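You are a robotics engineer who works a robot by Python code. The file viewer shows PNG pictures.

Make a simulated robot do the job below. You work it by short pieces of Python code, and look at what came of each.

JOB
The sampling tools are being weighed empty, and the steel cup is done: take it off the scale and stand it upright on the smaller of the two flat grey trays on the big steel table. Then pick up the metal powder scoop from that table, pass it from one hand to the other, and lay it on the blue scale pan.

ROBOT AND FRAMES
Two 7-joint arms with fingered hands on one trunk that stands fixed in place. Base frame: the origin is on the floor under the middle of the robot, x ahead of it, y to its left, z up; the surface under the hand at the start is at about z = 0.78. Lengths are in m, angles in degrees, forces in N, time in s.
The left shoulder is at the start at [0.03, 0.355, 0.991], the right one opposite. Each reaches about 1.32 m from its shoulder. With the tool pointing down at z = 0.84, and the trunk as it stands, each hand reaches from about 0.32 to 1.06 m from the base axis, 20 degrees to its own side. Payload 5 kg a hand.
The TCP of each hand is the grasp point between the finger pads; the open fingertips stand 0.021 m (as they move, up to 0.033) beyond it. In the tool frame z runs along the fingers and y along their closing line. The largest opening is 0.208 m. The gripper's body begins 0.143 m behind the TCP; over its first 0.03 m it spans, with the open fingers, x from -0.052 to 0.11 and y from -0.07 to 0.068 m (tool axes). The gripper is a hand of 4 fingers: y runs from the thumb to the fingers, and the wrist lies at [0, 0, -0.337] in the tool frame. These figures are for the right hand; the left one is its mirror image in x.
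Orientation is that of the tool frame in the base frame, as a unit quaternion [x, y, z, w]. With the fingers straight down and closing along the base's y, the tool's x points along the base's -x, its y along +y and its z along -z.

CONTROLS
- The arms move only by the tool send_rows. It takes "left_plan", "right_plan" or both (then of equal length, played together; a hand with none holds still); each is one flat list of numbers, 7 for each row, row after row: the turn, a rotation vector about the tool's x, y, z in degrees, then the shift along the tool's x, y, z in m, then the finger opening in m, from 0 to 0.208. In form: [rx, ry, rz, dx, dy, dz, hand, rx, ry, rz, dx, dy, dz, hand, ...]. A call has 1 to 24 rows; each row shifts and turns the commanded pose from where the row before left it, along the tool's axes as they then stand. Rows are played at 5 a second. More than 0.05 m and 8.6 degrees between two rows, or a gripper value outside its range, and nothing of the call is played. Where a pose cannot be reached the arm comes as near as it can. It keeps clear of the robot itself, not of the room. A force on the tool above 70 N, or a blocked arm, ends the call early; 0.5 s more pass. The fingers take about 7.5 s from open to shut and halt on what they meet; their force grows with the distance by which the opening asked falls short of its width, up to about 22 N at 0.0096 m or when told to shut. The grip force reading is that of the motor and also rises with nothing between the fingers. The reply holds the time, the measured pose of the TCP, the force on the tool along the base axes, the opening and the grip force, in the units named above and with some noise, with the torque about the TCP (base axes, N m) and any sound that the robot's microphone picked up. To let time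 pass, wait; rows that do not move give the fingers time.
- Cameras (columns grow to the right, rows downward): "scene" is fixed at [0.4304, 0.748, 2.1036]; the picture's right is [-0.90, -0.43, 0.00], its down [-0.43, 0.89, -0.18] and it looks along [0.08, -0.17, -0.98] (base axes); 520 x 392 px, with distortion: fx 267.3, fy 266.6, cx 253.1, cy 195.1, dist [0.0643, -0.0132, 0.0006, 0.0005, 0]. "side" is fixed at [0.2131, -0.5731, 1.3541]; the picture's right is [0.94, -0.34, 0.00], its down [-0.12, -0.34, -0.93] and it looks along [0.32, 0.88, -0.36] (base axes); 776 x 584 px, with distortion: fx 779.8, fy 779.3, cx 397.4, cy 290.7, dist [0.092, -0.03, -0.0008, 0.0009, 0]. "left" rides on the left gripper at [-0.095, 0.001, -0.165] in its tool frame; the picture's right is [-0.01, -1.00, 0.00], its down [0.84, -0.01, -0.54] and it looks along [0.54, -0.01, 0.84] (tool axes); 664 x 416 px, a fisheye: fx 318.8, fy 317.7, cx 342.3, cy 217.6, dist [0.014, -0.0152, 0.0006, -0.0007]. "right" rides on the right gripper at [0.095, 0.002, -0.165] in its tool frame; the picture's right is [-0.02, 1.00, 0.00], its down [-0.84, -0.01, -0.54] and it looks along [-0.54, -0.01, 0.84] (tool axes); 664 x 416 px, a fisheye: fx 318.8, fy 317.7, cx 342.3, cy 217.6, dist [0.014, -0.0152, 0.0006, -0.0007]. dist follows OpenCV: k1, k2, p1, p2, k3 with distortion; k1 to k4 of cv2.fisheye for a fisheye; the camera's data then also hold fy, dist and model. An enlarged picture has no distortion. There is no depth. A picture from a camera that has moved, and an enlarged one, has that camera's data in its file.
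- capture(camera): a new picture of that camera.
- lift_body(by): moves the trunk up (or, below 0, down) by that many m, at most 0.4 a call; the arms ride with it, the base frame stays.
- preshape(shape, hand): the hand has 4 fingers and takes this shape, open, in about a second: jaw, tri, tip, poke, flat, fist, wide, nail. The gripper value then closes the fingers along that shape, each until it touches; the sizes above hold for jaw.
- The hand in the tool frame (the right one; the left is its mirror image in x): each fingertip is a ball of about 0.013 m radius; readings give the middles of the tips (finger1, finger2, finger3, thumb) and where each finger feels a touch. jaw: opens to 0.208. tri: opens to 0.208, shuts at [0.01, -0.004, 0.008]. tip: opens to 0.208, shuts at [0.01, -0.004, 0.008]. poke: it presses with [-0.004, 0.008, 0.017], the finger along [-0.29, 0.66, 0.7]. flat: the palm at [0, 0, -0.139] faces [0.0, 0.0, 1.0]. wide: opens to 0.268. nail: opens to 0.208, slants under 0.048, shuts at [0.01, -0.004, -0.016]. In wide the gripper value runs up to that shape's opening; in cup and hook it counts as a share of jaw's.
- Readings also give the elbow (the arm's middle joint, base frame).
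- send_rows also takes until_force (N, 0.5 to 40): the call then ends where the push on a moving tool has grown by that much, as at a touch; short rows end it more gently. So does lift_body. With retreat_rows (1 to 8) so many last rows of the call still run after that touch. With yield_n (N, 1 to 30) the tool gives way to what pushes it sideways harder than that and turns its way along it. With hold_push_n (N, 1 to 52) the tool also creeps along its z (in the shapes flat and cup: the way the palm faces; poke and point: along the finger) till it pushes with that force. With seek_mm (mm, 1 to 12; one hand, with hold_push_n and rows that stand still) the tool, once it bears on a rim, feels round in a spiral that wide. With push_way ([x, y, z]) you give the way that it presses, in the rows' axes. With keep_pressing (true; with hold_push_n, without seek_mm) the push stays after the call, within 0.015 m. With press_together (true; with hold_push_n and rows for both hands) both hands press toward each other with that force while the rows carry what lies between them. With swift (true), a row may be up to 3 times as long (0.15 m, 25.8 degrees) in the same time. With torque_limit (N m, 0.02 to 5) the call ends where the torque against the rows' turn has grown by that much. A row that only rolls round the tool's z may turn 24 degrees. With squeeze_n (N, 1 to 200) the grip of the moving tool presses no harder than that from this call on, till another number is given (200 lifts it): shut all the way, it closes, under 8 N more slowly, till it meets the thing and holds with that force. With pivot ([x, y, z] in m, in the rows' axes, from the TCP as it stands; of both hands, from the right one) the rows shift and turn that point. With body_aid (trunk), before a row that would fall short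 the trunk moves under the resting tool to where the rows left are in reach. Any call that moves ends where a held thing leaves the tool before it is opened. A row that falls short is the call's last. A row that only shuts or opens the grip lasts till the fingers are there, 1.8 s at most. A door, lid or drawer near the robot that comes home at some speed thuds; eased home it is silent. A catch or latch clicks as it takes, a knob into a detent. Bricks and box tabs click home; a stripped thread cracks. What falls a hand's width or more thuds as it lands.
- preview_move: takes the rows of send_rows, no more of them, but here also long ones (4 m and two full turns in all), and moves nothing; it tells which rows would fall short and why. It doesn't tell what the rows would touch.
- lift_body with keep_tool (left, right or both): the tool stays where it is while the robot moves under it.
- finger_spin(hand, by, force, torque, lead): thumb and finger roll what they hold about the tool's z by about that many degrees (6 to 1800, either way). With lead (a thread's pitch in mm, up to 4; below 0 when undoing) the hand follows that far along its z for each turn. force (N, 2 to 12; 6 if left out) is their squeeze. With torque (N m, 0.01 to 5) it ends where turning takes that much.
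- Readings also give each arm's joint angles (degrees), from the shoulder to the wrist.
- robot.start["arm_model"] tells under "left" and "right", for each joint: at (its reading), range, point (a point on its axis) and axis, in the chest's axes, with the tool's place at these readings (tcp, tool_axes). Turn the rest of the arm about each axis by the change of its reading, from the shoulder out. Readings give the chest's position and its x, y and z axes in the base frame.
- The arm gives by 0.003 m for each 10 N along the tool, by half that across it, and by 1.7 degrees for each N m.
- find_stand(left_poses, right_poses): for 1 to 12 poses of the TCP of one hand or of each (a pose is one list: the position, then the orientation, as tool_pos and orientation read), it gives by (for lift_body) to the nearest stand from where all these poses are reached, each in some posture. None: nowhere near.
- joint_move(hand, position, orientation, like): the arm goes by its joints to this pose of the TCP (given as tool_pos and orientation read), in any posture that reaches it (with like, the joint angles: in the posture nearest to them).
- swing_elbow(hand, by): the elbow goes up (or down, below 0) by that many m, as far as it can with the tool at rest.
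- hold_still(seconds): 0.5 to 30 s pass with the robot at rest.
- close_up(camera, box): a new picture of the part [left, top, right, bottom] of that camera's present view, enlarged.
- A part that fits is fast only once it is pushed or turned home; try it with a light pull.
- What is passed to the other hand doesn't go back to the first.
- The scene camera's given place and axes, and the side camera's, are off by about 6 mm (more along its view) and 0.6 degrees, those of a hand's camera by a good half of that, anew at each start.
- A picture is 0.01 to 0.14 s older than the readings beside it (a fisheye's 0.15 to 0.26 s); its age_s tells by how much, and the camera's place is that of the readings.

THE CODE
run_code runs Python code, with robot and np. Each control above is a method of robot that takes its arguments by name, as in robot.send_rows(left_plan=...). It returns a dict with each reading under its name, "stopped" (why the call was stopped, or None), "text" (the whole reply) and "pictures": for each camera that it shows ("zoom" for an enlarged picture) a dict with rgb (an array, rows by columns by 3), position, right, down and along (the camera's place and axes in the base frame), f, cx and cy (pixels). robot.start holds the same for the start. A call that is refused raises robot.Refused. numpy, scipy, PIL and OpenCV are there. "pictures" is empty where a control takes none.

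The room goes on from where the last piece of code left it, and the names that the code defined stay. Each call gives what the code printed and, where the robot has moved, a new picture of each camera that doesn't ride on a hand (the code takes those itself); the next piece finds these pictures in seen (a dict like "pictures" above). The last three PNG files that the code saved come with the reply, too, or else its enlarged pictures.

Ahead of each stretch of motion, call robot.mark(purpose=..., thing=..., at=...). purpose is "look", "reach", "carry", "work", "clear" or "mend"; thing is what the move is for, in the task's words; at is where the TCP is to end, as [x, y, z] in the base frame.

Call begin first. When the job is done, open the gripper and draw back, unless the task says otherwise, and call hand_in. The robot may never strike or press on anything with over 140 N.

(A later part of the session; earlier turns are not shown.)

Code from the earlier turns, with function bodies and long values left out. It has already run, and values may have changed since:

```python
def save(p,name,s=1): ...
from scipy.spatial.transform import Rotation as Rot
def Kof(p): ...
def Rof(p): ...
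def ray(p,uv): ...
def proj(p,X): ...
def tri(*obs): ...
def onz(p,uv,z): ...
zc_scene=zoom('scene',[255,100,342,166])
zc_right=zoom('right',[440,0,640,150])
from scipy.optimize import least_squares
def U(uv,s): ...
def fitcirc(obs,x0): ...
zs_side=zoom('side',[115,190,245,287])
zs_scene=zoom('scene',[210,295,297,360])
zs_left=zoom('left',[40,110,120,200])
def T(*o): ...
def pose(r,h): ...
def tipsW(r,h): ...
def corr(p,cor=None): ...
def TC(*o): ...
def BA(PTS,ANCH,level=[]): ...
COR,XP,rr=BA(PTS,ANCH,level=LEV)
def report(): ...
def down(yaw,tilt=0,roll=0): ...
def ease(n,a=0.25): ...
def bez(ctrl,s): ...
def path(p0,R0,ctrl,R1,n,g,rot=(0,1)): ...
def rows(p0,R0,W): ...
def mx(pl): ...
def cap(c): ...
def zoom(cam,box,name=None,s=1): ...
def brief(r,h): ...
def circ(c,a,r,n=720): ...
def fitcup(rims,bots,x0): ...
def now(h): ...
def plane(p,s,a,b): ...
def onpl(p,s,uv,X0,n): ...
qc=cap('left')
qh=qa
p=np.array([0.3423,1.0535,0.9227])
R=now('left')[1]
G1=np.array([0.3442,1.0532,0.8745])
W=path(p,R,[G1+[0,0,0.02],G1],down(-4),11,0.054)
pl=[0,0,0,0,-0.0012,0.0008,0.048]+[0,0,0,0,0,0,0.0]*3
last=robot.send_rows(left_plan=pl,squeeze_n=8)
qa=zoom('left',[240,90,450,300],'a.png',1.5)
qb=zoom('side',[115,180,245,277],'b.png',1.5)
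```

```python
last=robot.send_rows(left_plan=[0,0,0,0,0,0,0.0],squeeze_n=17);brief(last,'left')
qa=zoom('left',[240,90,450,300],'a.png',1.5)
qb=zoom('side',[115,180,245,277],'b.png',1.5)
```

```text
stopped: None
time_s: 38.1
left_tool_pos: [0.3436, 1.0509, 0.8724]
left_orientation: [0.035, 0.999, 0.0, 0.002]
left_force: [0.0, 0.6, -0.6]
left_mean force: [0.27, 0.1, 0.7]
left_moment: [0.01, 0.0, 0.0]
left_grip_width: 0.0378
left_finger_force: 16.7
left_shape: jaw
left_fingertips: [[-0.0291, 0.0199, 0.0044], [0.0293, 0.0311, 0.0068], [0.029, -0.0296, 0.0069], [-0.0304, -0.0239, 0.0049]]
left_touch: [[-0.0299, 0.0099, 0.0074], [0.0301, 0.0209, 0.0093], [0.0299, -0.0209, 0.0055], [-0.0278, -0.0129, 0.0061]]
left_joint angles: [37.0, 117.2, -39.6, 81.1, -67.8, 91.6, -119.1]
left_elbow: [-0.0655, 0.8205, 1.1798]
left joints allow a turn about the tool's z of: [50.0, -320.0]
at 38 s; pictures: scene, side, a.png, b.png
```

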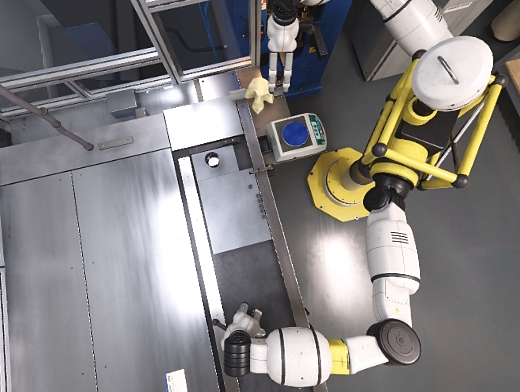

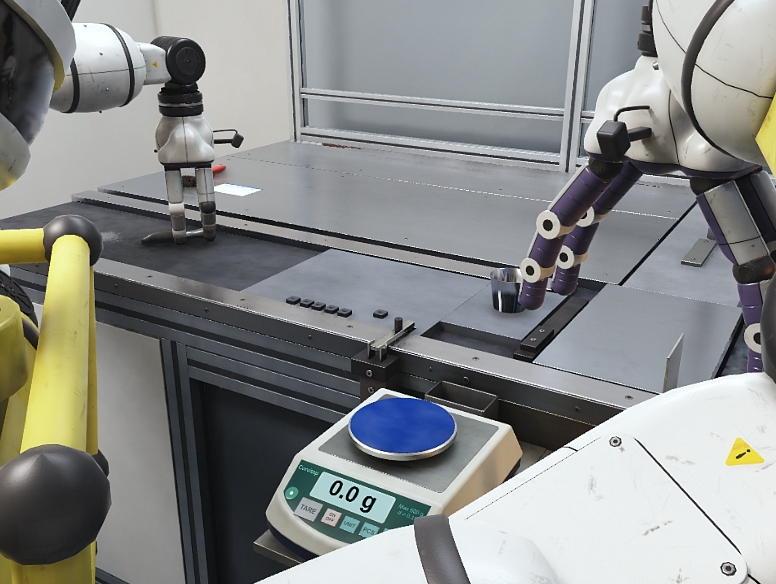

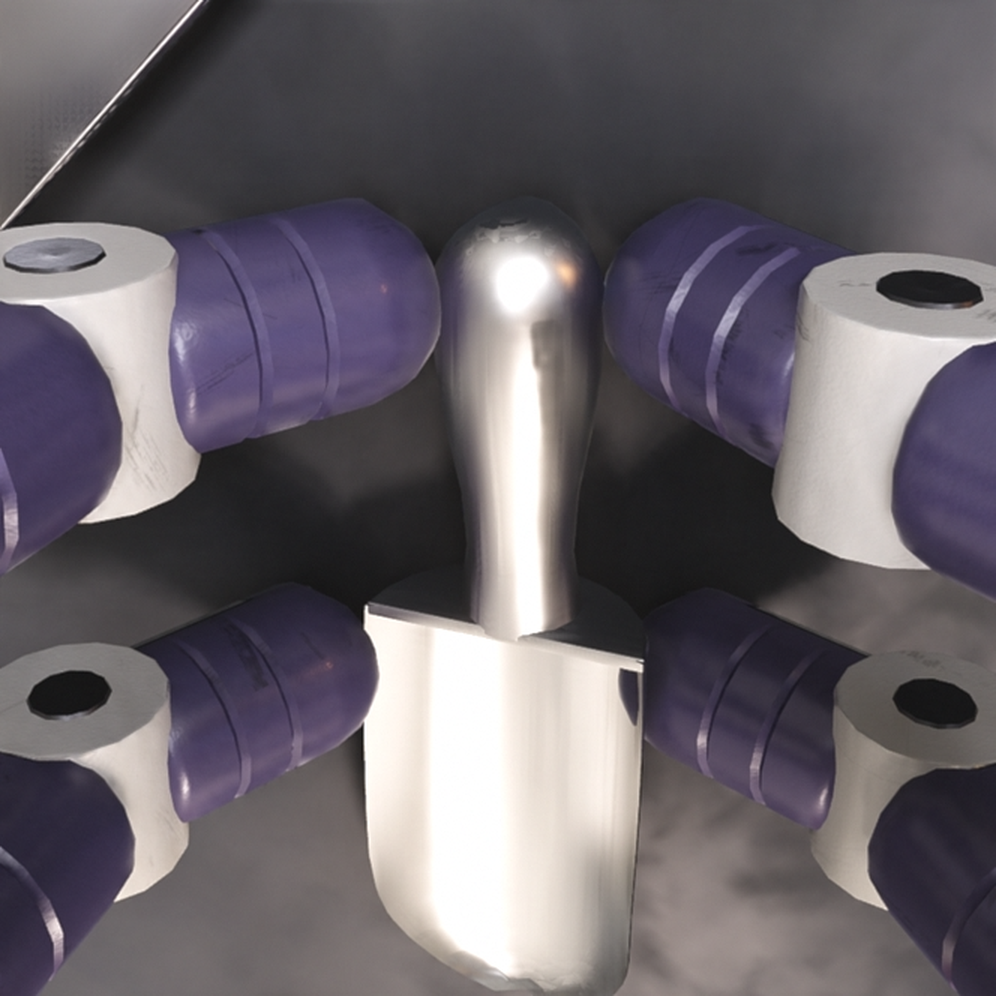

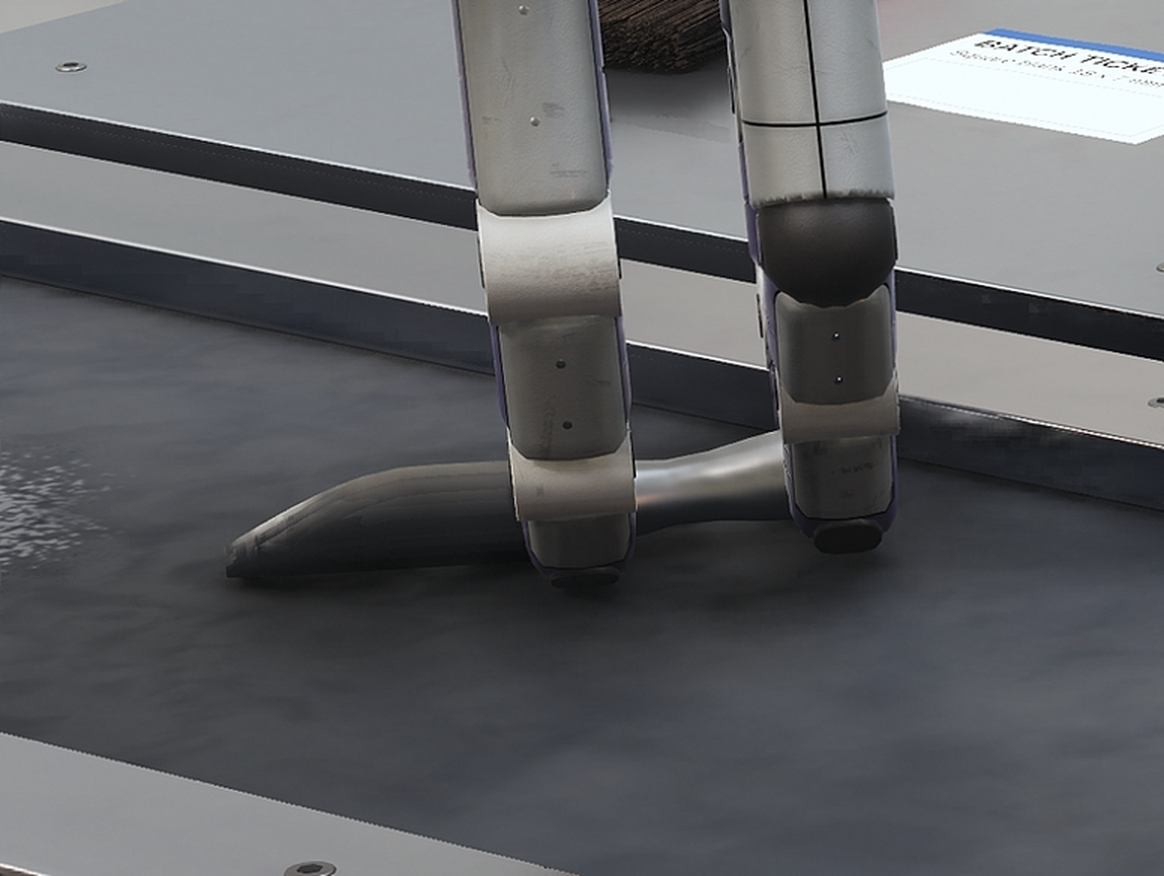

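```python
PAN=np.array([0.4900,0.1768,0.8741])
def rel(theta,phi,d=0.036,h=0.002,axis_pt=np.array([0.029,0.0005,0.002])):
    # pose of right TCP in the left tool frame
    Rs=Rot.from_euler('x',phi,degrees=True)
    Rr=Rs*Rot.from_euler('y',-theta,degrees=True)
    g=axis_pt+[d,0,0]+Rs.apply([0,0,h])
    return g-Rr.apply([-0.029,0,0.0075]),Rr
pL,RL=pose(last,'left');pR,RR=pose(last,'right')
for yaw,th in [(80,12),(80,16),(80,22)]:
    RH=down(yaw,0,-10);pH=np.r_[PAN[:2],1.0]-RH.apply([0.034,0,0])
    t,Rr=rel(th,20);pG=pH+RH.apply(t);RG=RH*Rr
    pPre=pG+RH.apply([0.07,0,-0.02])
    WL=[(pL+[0,0,.05],RL,0),(np.array([0.56,0.6,0.98]),down(45,0,-5),0),(pH,RH,0),(pH,RH,0)]
    WR=[(pR,RR,.2),((pR+pPre)/2,down(50),.1),(pPre,RG,.06),(pG,RG,.06)]
    print(yaw,th,pH,pG,RG.apply([0,0,-.337])+pG,RH.apply([0,0,-.337])+pH)
    print(robot.preview_move(left_plan=rows(pL,RL,WL),right_plan=rows(pR,RR,WR))['text'])
print('deck',TC((zc_scene,2,(580,187)),(zc_right,2,(173,921))),TC((zc_scene,2,(689,533)),(zc_right,2,(595,781))))
```

```text
80 12 [0.4959 0.2103 1.    ] [0.4787 0.1169 0.9974] [0.4102 0.0579 1.3221] [0.5535 0.2001 1.3319]
every row is in reach
left fingertips at the last pose, as now bent (base frame): [[0.484, 0.242, 0.999], [0.463, 0.187, 0.998], [0.523, 0.177, 0.987], [0.527, 0.236, 0.99]]
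right fingertips at the last pose, as now bent (base frame): [[0.363, 0.111, 0.962], [0.371, 0.167, 0.974], [0.596, 0.127, 1.014], [0.589, 0.071, 1.004]]
80 16 [0.4959 0.2103 1.    ] [0.4791 0.1168 0.9954] [0.4075 0.0351 1.3144] [0.5535 0.2001 1.3319]
every row is in reach
left fingertips at the last pose, as now bent (base frame): [[0.484, 0.242, 0.999], [0.463, 0.187, 0.998], [0.523, 0.177, 0.987], [0.527, 0.236, 0.99]]
right fingertips at the last pose, as now bent (base frame): [[0.364, 0.112, 0.958], [0.371, 0.167, 0.974], [0.596, 0.127, 1.014], [0.59, 0.072, 1.0]]
80 22 [0.4959 0.2103 1.    ] [0.4796 0.117  0.9923] [0.4043 0.0021 1.3   ] [0.5535 0.2001 1.3319]
every row is in reach
left fingertips at the last pose, as now bent (base frame): [[0.484, 0.242, 0.999], [0.463, 0.187, 0.998], [0.523, 0.177, 0.987], [0.527, 0.236, 0.99]]
right fingertips at the last pose, as now bent (base frame): [[0.365, 0.114, 0.953], [0.371, 0.167, 0.974], [0.596, 0.127, 1.014], [0.591, 0.073, 0.994]]
deck (array([0.4919, 0.0641, 0.8561]), array([0., 0.])) (array([0.39  , 0.1853, 0.8552]), array([0.2, 0.2]))
at 38 s; pictures: scene, side
```

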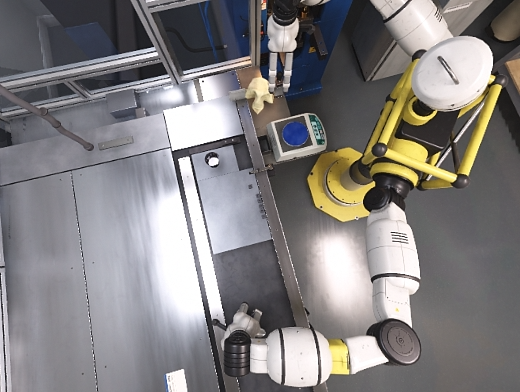

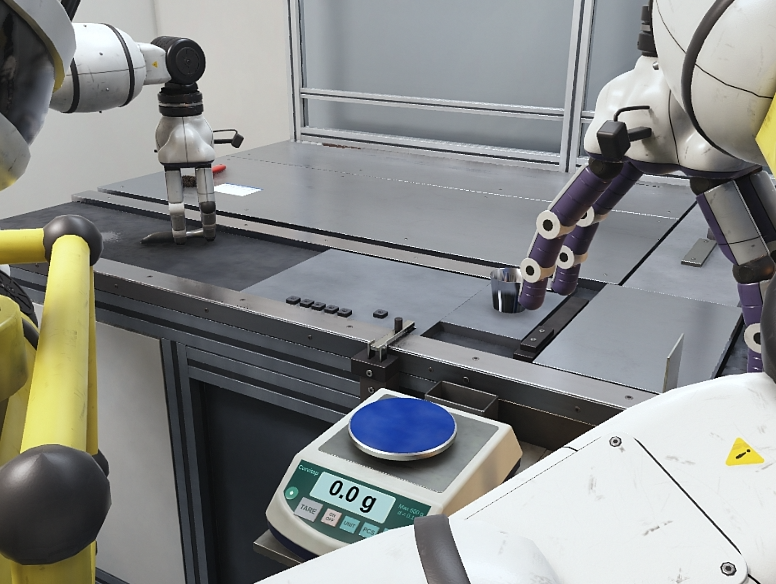

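```python
RH=down(80,0,-10);pH=np.r_[PAN[:2],1.0]-RH.apply([0.034,0,0])
p,R=pose(last,'left')
W=path(p,R,[p+[0,0,0.035],p+[0.004,-0.01,0.045]],R,6,0.0)
robot.mark(purpose='carry',thing='metal powder scoop',at=list(map(float,pH)))
qprev=qa
last=robot.send_rows(left_plan=rows(p,R,W));brief(last,'left')
qa=zoom('left',[240,90,450,300],'a.png',1.5)
qb=zoom('side',[115,170,245,267],'b.png',1.5)
```

```text
stopped: None
time_s: 39.7
left_tool_pos: [0.3494, 1.0407, 0.918]
left_orientation: [0.035, 0.999, 0.001, 0.003]
left_force: [0.1, -0.3, -0.6]
left_moment: [0.02, -0.08, 0.01]
left_grip_width: 0.0233
left_finger_force: 17.4
left_shape: jaw
left_fingertips: [[-0.0289, 0.0174, 0.0051], [0.0287, 0.0118, 0.0029], [0.0284, -0.0143, 0.0037], [-0.0286, -0.021, 0.0061]]
left_touch: [[-0.0278, 0.0082, 0.0089], [0.0312, 0.0032, -0.0014], [0.0276, -0.004, 0.0077], [-0.0316, -0.0111, 0.0093]]
left_joint angles: [34.8, 118.2, -34.1, 80.0, -67.0, 95.3, -118.5]
left_elbow: [-0.064, 0.8149, 1.1951]
left joints allow a turn about the tool's z of: [50.0, -320.0]
at 40 s; pictures: scene, side, a.png, b.png
```

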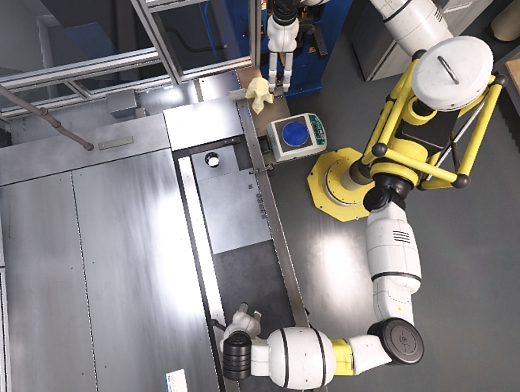

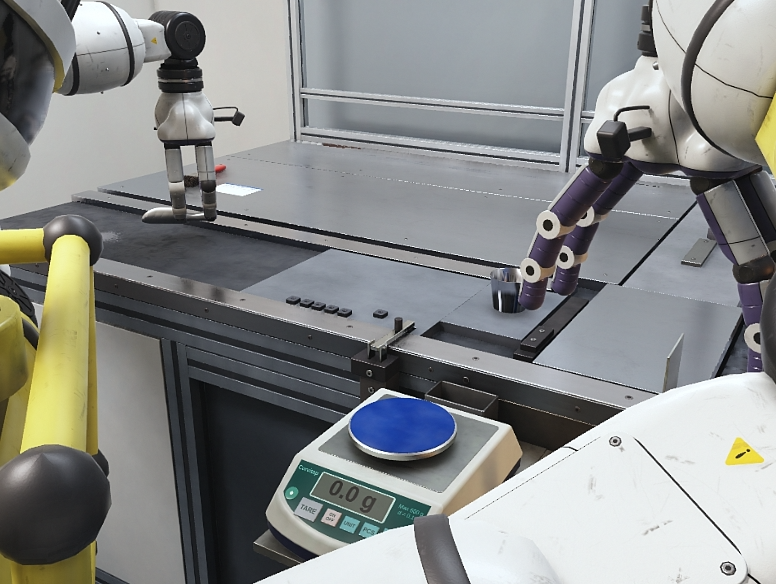

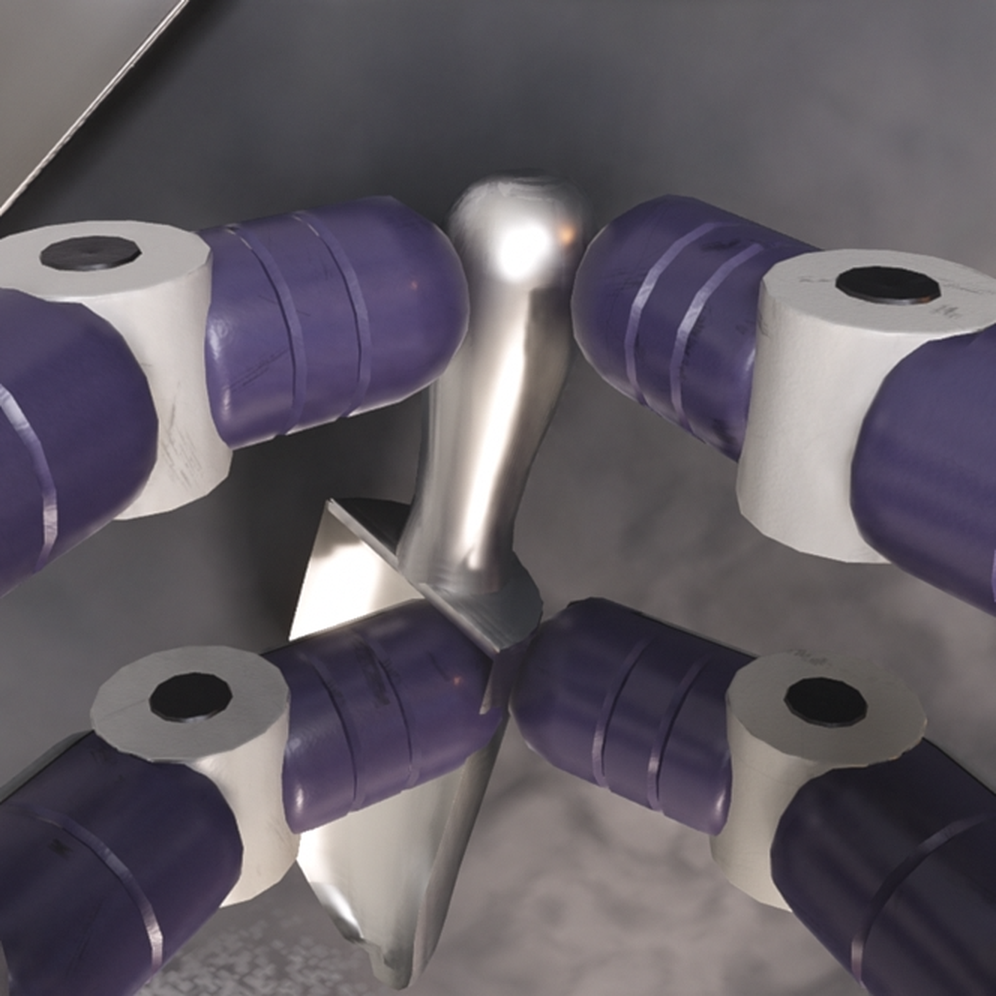

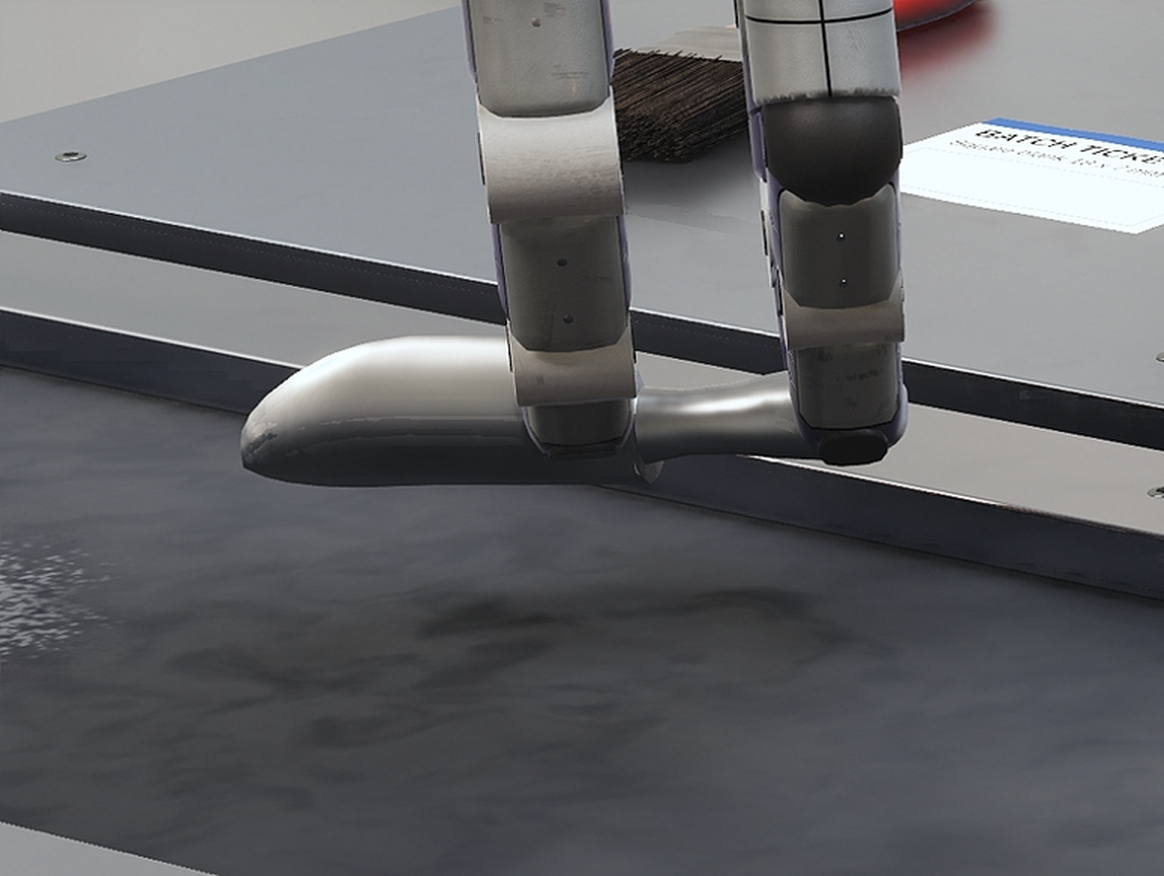

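```python
qa1=qa
qa=zoom('left',[240,90,450,300],'a.png',1.5)
qb=zoom('side',[115,170,245,267],'b.png',1.5)
qs=zoom('scene',[210,295,297,360],'c.png',2)
```

```text
at 40 s; pictures: a.png, b.png, c.png
```

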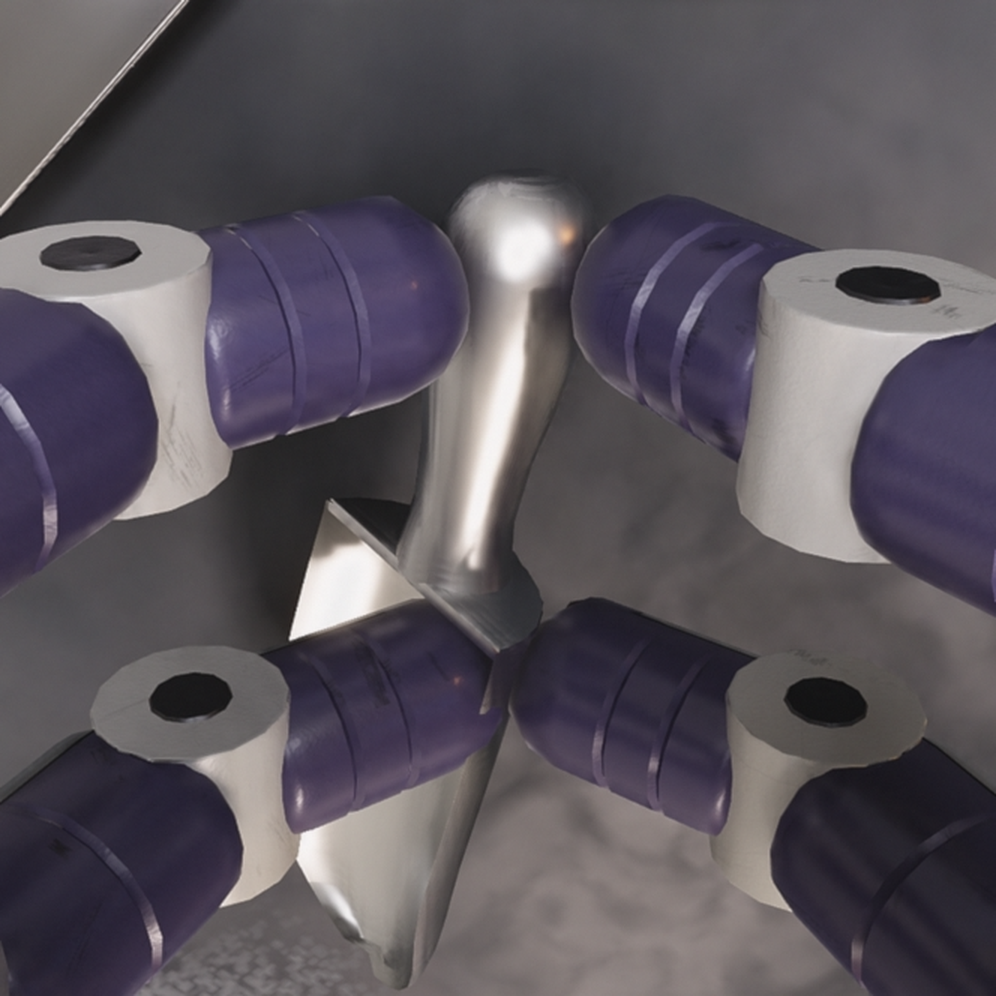

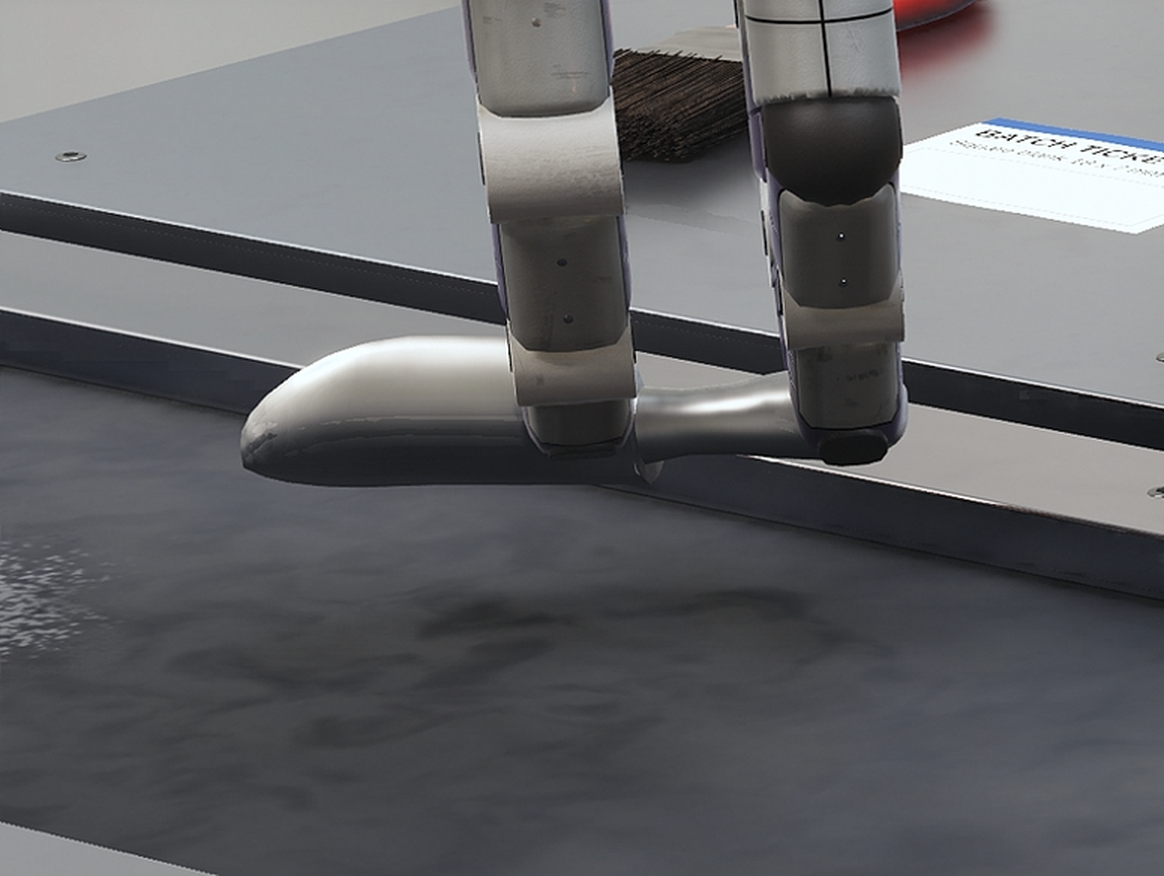

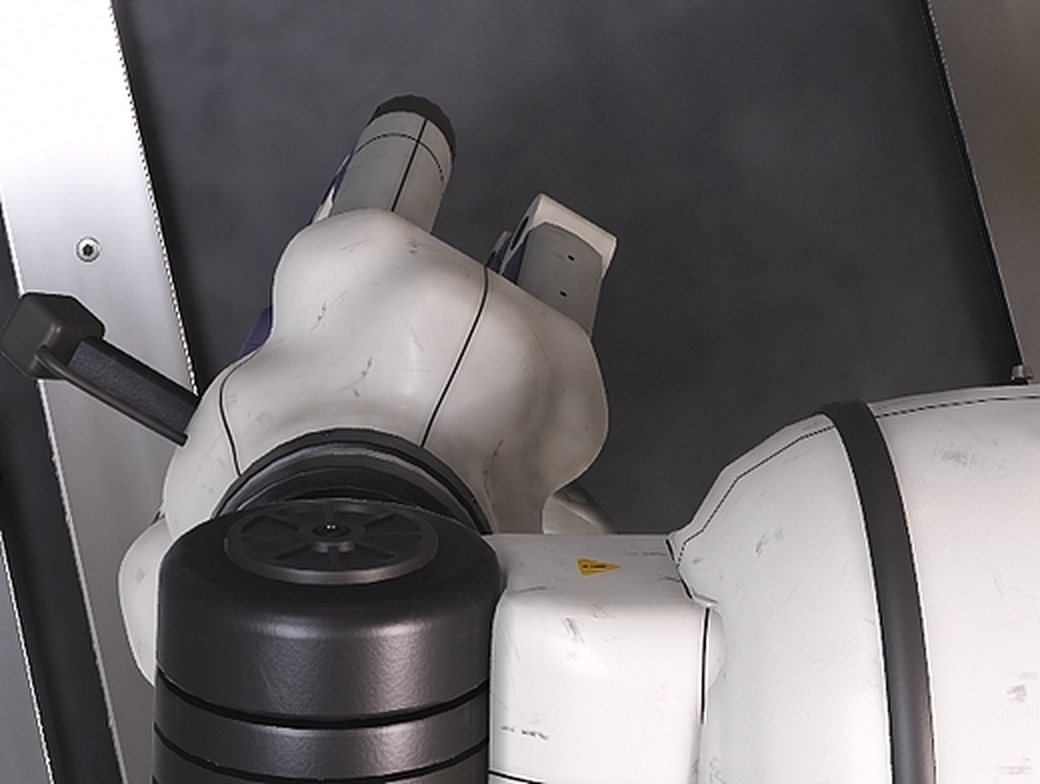

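```python
def fitscoop(pts,lines,x0):
    # scoop frame: origin mid of rear wall's top edge, x to nose, y to far rim, z to bowl bottom
    def res(x):
        R=Rot.from_rotvec(x[3:]);out=[]
        for p,s,uv,M,w in pts:
            o,d=ray(corr(p),U(uv,s));out+=list(w*np.cross(x[:3]+R.apply(M)-o,d))
        for p,s,uv,M,rad,w in lines:
            o,d=ray(corr(p),U(uv,s));n=np.cross(d,R.apply([1,0,0]));n/=np.linalg.norm(n);e=(x[:3]+R.apply(M)-o)@n
            out.append(w*(abs(e)-rad if rad else e))
        return np.array(out)*1000
    r=least_squares(res,x0,x_scale=[.01]*3+[.3]*3);return r.x[:3],Rot.from_rotvec(r.x[3:]),r.fun.round(1)
HW=0.0206
NE=[0,-HW,0];FA=[0,HW,0]
pl_,Rl_=now('left')
so,sR,e=fitscoop([(qa,1.5,(497,652),NE,1),(qa,1.5,(330,499),FA,1),(qb,1.5,(650,482),FA,.5)],
  [(qa,1.5,(290,638),FA,0,1),(qb,1.5,(500,338),NE,0,.7),(qb,1.5,(420,336),NE,0,.7),(qb,1.5,(600,484),[0,0,0],HW,.7),(qb,1.5,(400,486),[0,0,0],HW,.7),(qa,1.5,(541,610),[0,0,0],HW,1),(qa,1.5,(497,755),[0,0,0],HW,1),(qa,1.5,(465,845),[0,0,0],HW,1)],
  np.r_[pl_+Rl_.apply([0.018,0.01,0.01]),(Rl_*Rot.from_euler('x',55,degrees=True)).as_rotvec()])
print(e);print('origin in tool',Rl_.inv().apply(so-pl_),(Rl_.inv()*sR).as_euler('ZYX',degrees=True))
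for nm,M in dict(near=NE,far=FA,nearc=[0.011,-HW,0],knob=[-0.049,0,0.005],nose=[0.089,0,0.0135]).items(): print(nm,Rl_.inv().apply(so+sR.apply(M)-pl_),proj(corr(qa),so+sR.apply(M))*1.5,proj(corr(qb),so+sR.apply(M))*1.5)
last=robot.hold_still(seconds=2);brief(last,'left')
qa1=qa
qa=zoom('left',[240,90,450,300],'a.png',1.5)
qb=zoom('side',[115,170,245,267],'b.png',1.5)
```

```text
[-0.5  0.8  0.4  0.4 -1.7 -0.5 -2.5  0.8  2.1 -1.8 -1.1 -0.5 -1.5  1.2
  0.1  0.9  0.8]
origin in tool [0.014  0.0166 0.0153] [15.224   4.4073 51.4714]
near [ 0.0162  0.0039 -0.0007] [[492.2189 646.4902]] [[637.6338 354.5865]]
far [0.0119 0.0293 0.0314] [[333.6621 509.2325]] [[667.2915 458.2882]]
nearc [ 0.0268  0.0068 -0.0016] [[471.4151 709.6536]] [[589.1902 351.039 ]]
knob [-0.0318  0.      0.0222] [[525.1256 262.9674]] [[862.2658 440.2584]]
nose [0.1031 0.0299 0.0169] [[346.4793 976.7295]] [[252.3048 426.5246]]
stopped: None
time_s: 41.7
left_tool_pos: [0.3494, 1.0408, 0.9175]
left_orientation: [0.035, 0.999, -0.001, 0.003]
left_force: [-0.3, -0.1, -1.0]
left_mean force: [0.16, 0.02, -0.87]
left_moment: [0.02, -0.05, 0.04]
left_grip_width: 0.0233
left_finger_force: 17.4
left_shape: jaw
left_fingertips: [[-0.0289, 0.0174, 0.0051], [0.0287, 0.0109, 0.0035], [0.0284, -0.0143, 0.0037], [-0.0286, -0.021, 0.0061]]
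left_touch: [[-0.0278, 0.0083, 0.0087], [0.031, 0.0032, -0.0023], [0.0272, -0.0045, 0.0066], [-0.0314, -0.0116, 0.0087]]
left_joint angles: [34.8, 118.1, -34.1, 79.8, -67.0, 95.4, -118.6]
left_elbow: [-0.0636, 0.8167, 1.1925]
at 42 s; pictures: scene, side, a.png, b.png
```

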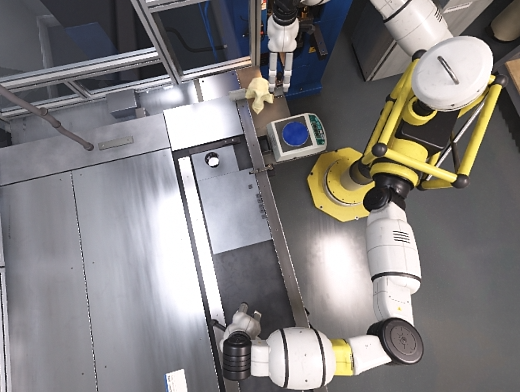

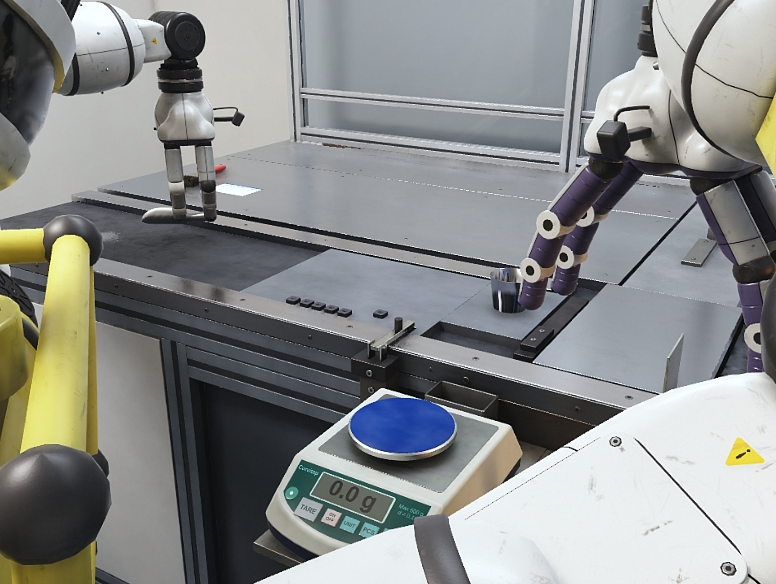

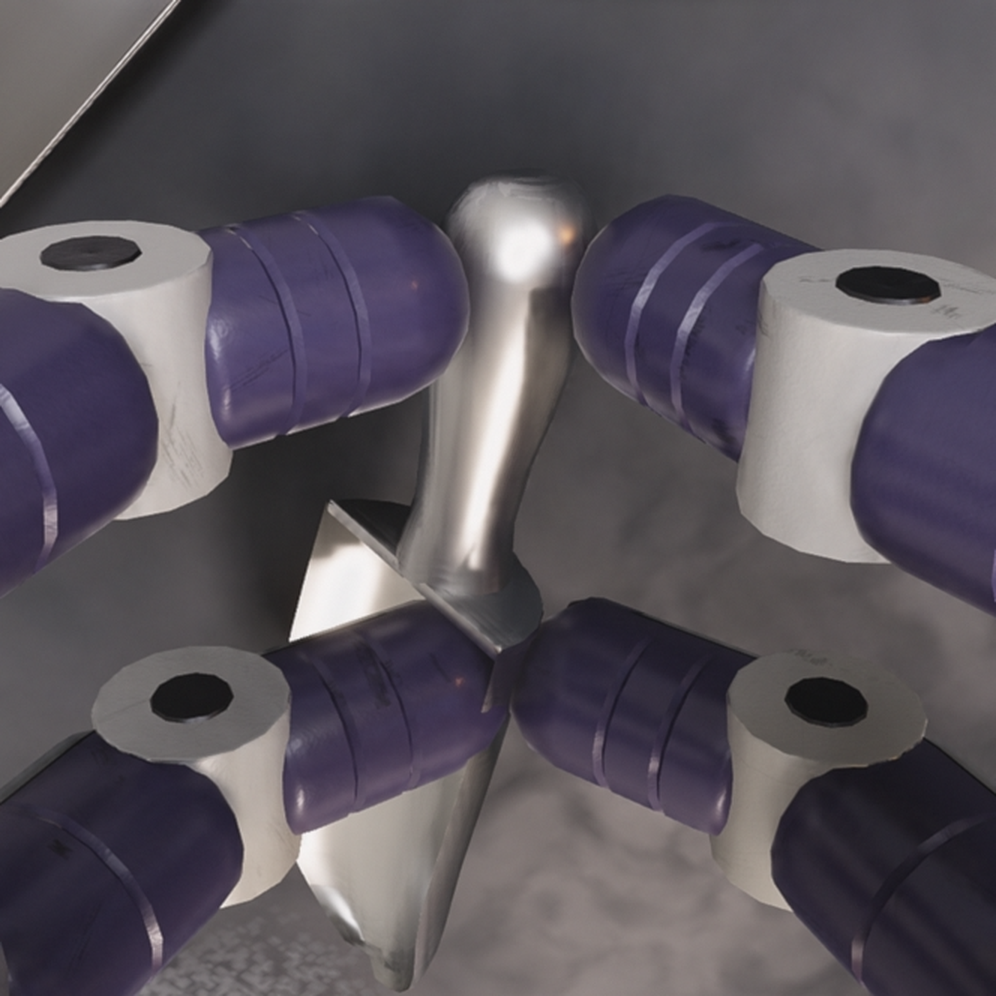

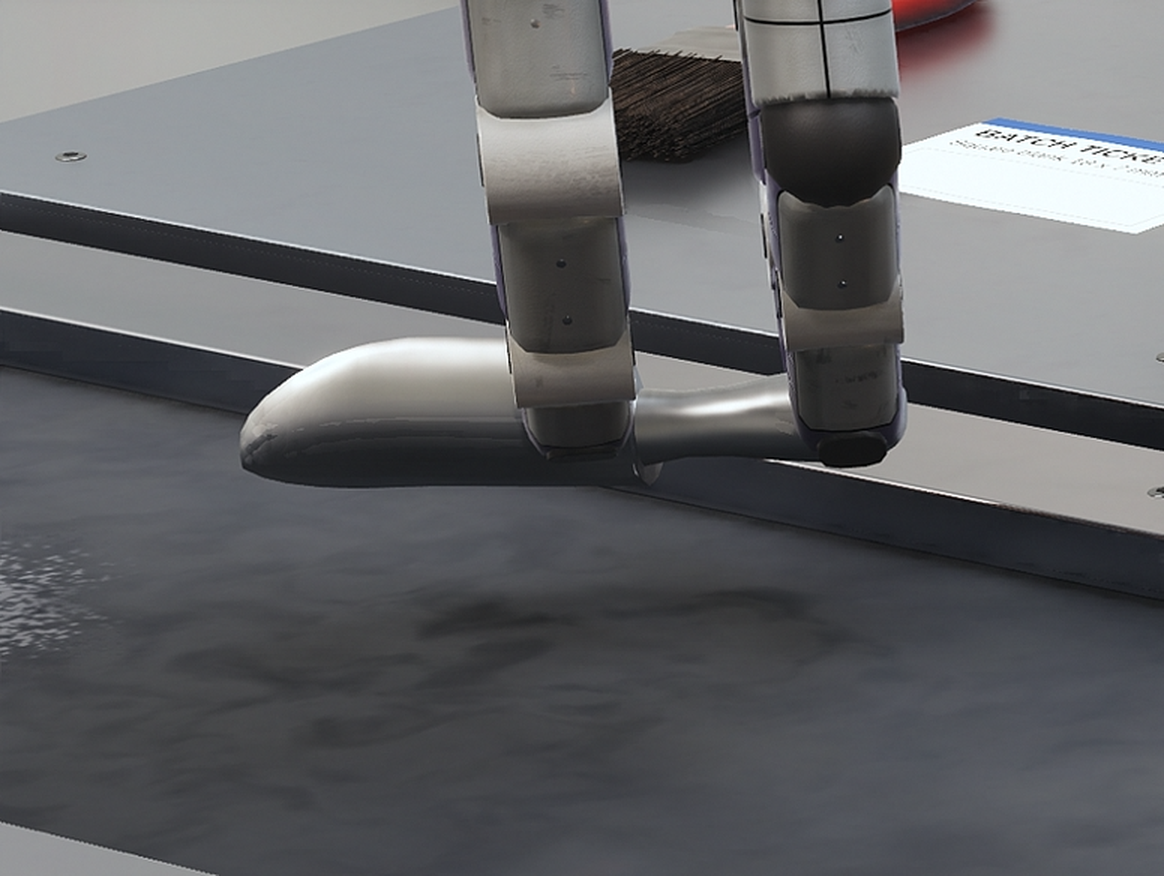

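```python
pL,RL=pose(last,'left');pR,RR=pose(last,'right')
n=21
WL=path(pL,RL,[[0.52,0.85,0.925],[0.57,0.72,0.935],[0.565,0.60,0.94]],down(48,0,-4),n,0.0)
WR=path(pR,RR,[[0.57,0.02,1.035]],down(52,-9,4),n,0.095)
a_,b_=rows(pL,RL,WL),rows(pR,RR,WR);print(mx(a_),mx(b_))
pv=robot.preview_move(left_plan=a_,right_plan=b_)['text'];print(pv)
assert pv.startswith('every row')
robot.mark(purpose='carry',thing='metal powder scoop',at=[0.505,0.21,0.97])
last=robot.send_rows(left_plan=a_,right_plan=b_);brief(last,'both')
qa=zoom('left',[240,90,450,300],'a.png',1.5)
def zat(cam,X,w,name=None,s=1.5):
    pc=cap(cam);u=proj(corr(pc),X)[0];h=w*(0.75 if cam in('side','scene') else 1);H,Wd=pc['rgb'].shape[:2]
    return zoom(cam,[max(0,u[0]-w/2),max(0,u[1]-h/2),min(Wd,u[0]+w/2),min(H,u[1]+h/2)],name,s)
p,R=pose(last,'left')
qb=zat('side',p+R.apply([0.035,0.01,0.01]),130,'b.png')
```

```text
(21, np.float64(3.04), np.float64(0.0293)) (21, np.float64(1.68), np.float64(0.0064))
every row is in reach
left fingertips at the last pose, as now bent (base frame): [[0.572, 0.634, 0.935], [0.537, 0.586, 0.936], [0.556, 0.57, 0.934], [0.6, 0.608, 0.931]]
right fingertips at the last pose, as now bent (base frame): [[0.462, 0.07, 1.013], [0.497, 0.115, 1.022], [0.679, -0.027, 1.038], [0.645, -0.074, 1.03]]
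stopped: stopped in row 15 (left hand): the held thing left the tool; the commanded pose is now the measured one
time_s: 45.2
left_tool_pos: [0.5453, 0.7394, 0.9331]
left_orientation: [-0.288, 0.957, 0.025, -0.01]
left_force: [-0.1, 0.4, -0.4]
left_moment: [0.0, -0.11, 0.01]
left_grip_width: 0.0157
left_finger_force: 3.1
left_shape: jaw
left_fingertips: [[-0.0286, 0.0088, 0.0045], [0.0285, 0.0109, 0.0043], [0.0286, -0.0129, 0.005], [-0.029, -0.0144, 0.005]]
left_touch: [-, [0.0314, 0.0009, 0.0008], [0.0272, -0.0037, 0.0064], -]
left_joint angles: [-1.3, 128.9, 1.2, 97.8, -53.9, 84.6, -49.4]
left_elbow: [0.0882, 0.7522, 1.307]
right_tool_pos: [0.5989, 0.0146, 1.0411]
right_orientation: [-0.378, 0.924, 0.0, 0.062]
right_force: [-0.1, 0.2, 0.5]
right_moment: [0.03, -0.02, 0.02]
right_grip_width: 0.0944
right_finger_force: 0.1
right_shape: jaw
right_fingertips: [[0.0286, 0.0604, 0.0083], [-0.0292, 0.0601, 0.0077], [-0.0289, -0.0596, 0.0085], [0.0287, -0.0606, 0.0086]]
right_joint angles: [123.2, 14.4, -83.5, 90.2, -65.4, 99.0, 125.4]
right_elbow: [0.4596, -0.4428, 1.2518]
left joints allow a turn about the tool's z of: [130.0, -230.0]
right joints allow a turn about the tool's z of: [90.0, -300.0]
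stopped in row 15 (left hand): the held thing left the tool; the commanded pose is now the measured one
at 46 s; pictures: scene, side, a.png, b.png
```

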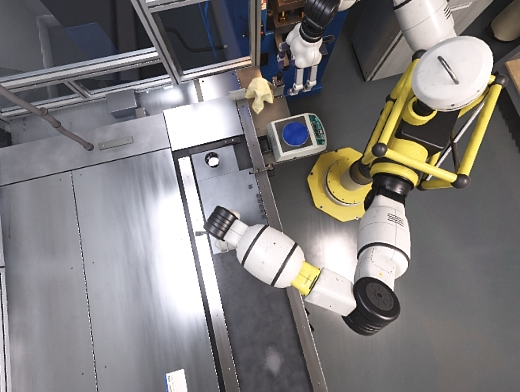

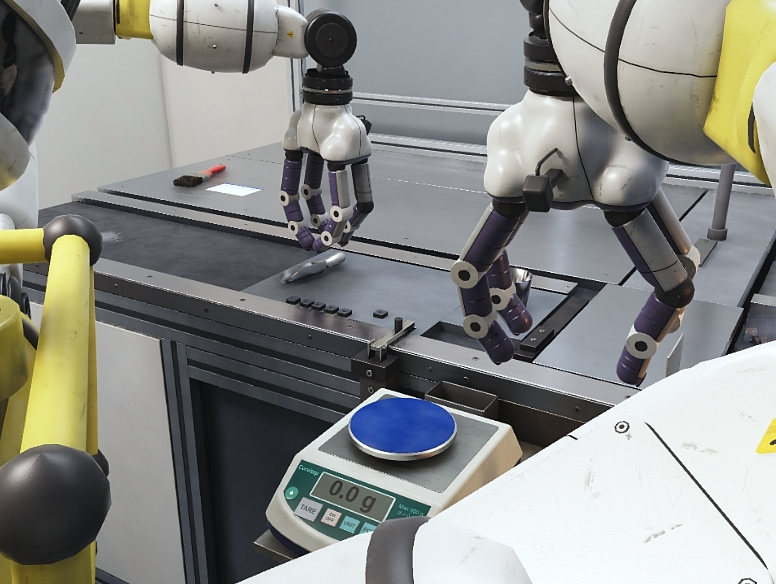

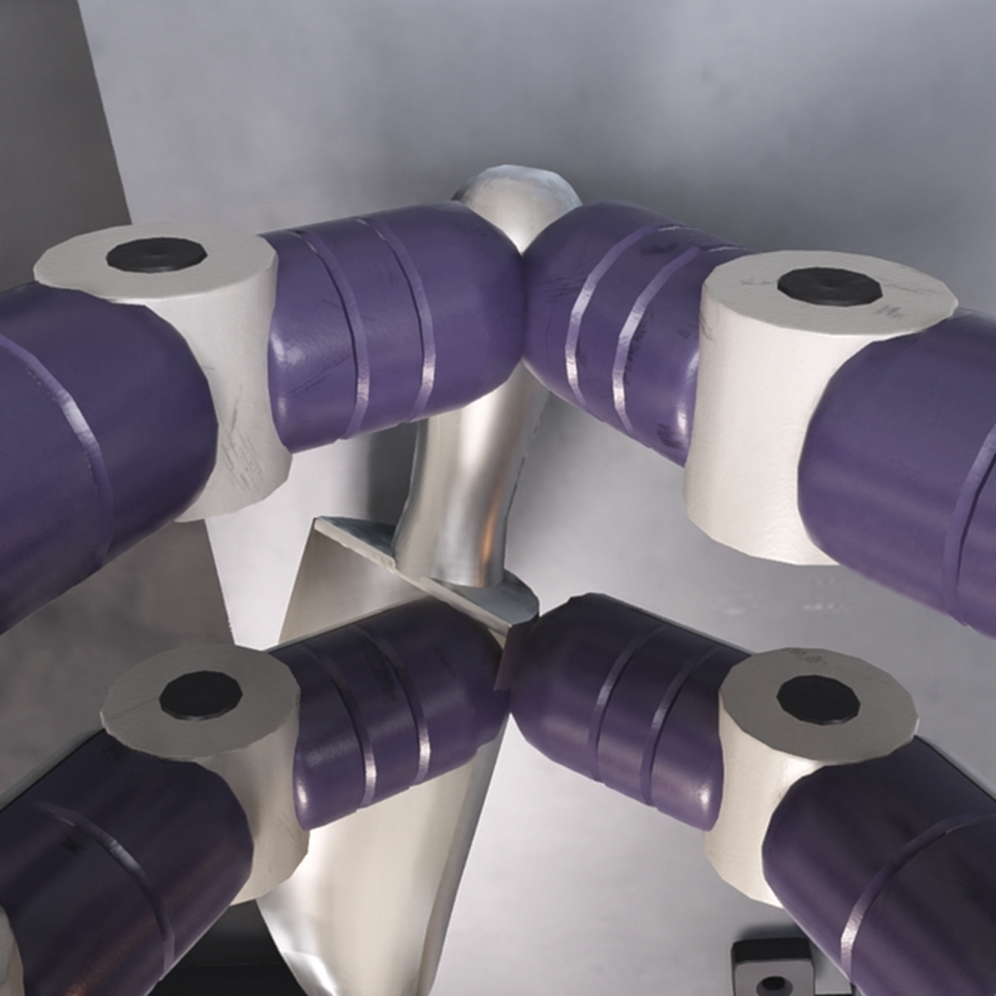

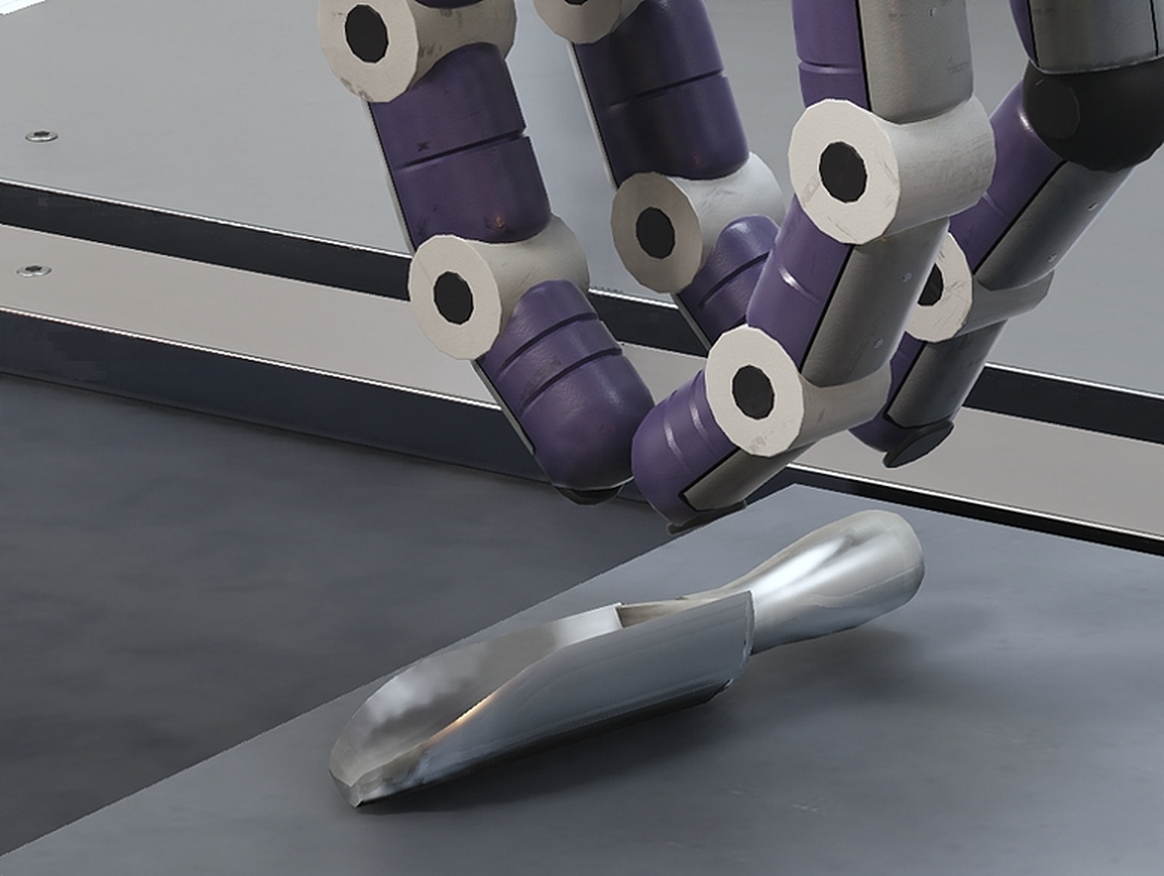

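```python
qa=zoom('left',[240,70,450,280],'a.png',1.5)
qb=zoom('side',[265,235,395,332],'b.png',2)
qc=cap('left');save(qc,'c.png',2)
print(now('left')[0]);print(proj(cap('right'),[0.53,0.73,0.88]))
for k in ('nutS','nut1','nut5'): print(k,proj(corr(qb),XP[k])*2+.5,proj(corr(qc),XP[k])*2+.5)
```

```text
[0.5437 0.7403 0.9322]
[[584.6326 322.2069]]
nutS [[1378.2335  923.7728]] [[1099.7082  539.8928]]
nut1 [[950.8507 906.3277]] [[1005.6168  583.0501]]
nut5 [[333.5626 758.6526]] [[819.0422 599.6712]]
at 46 s; pictures: a.png, b.png, c.png
```

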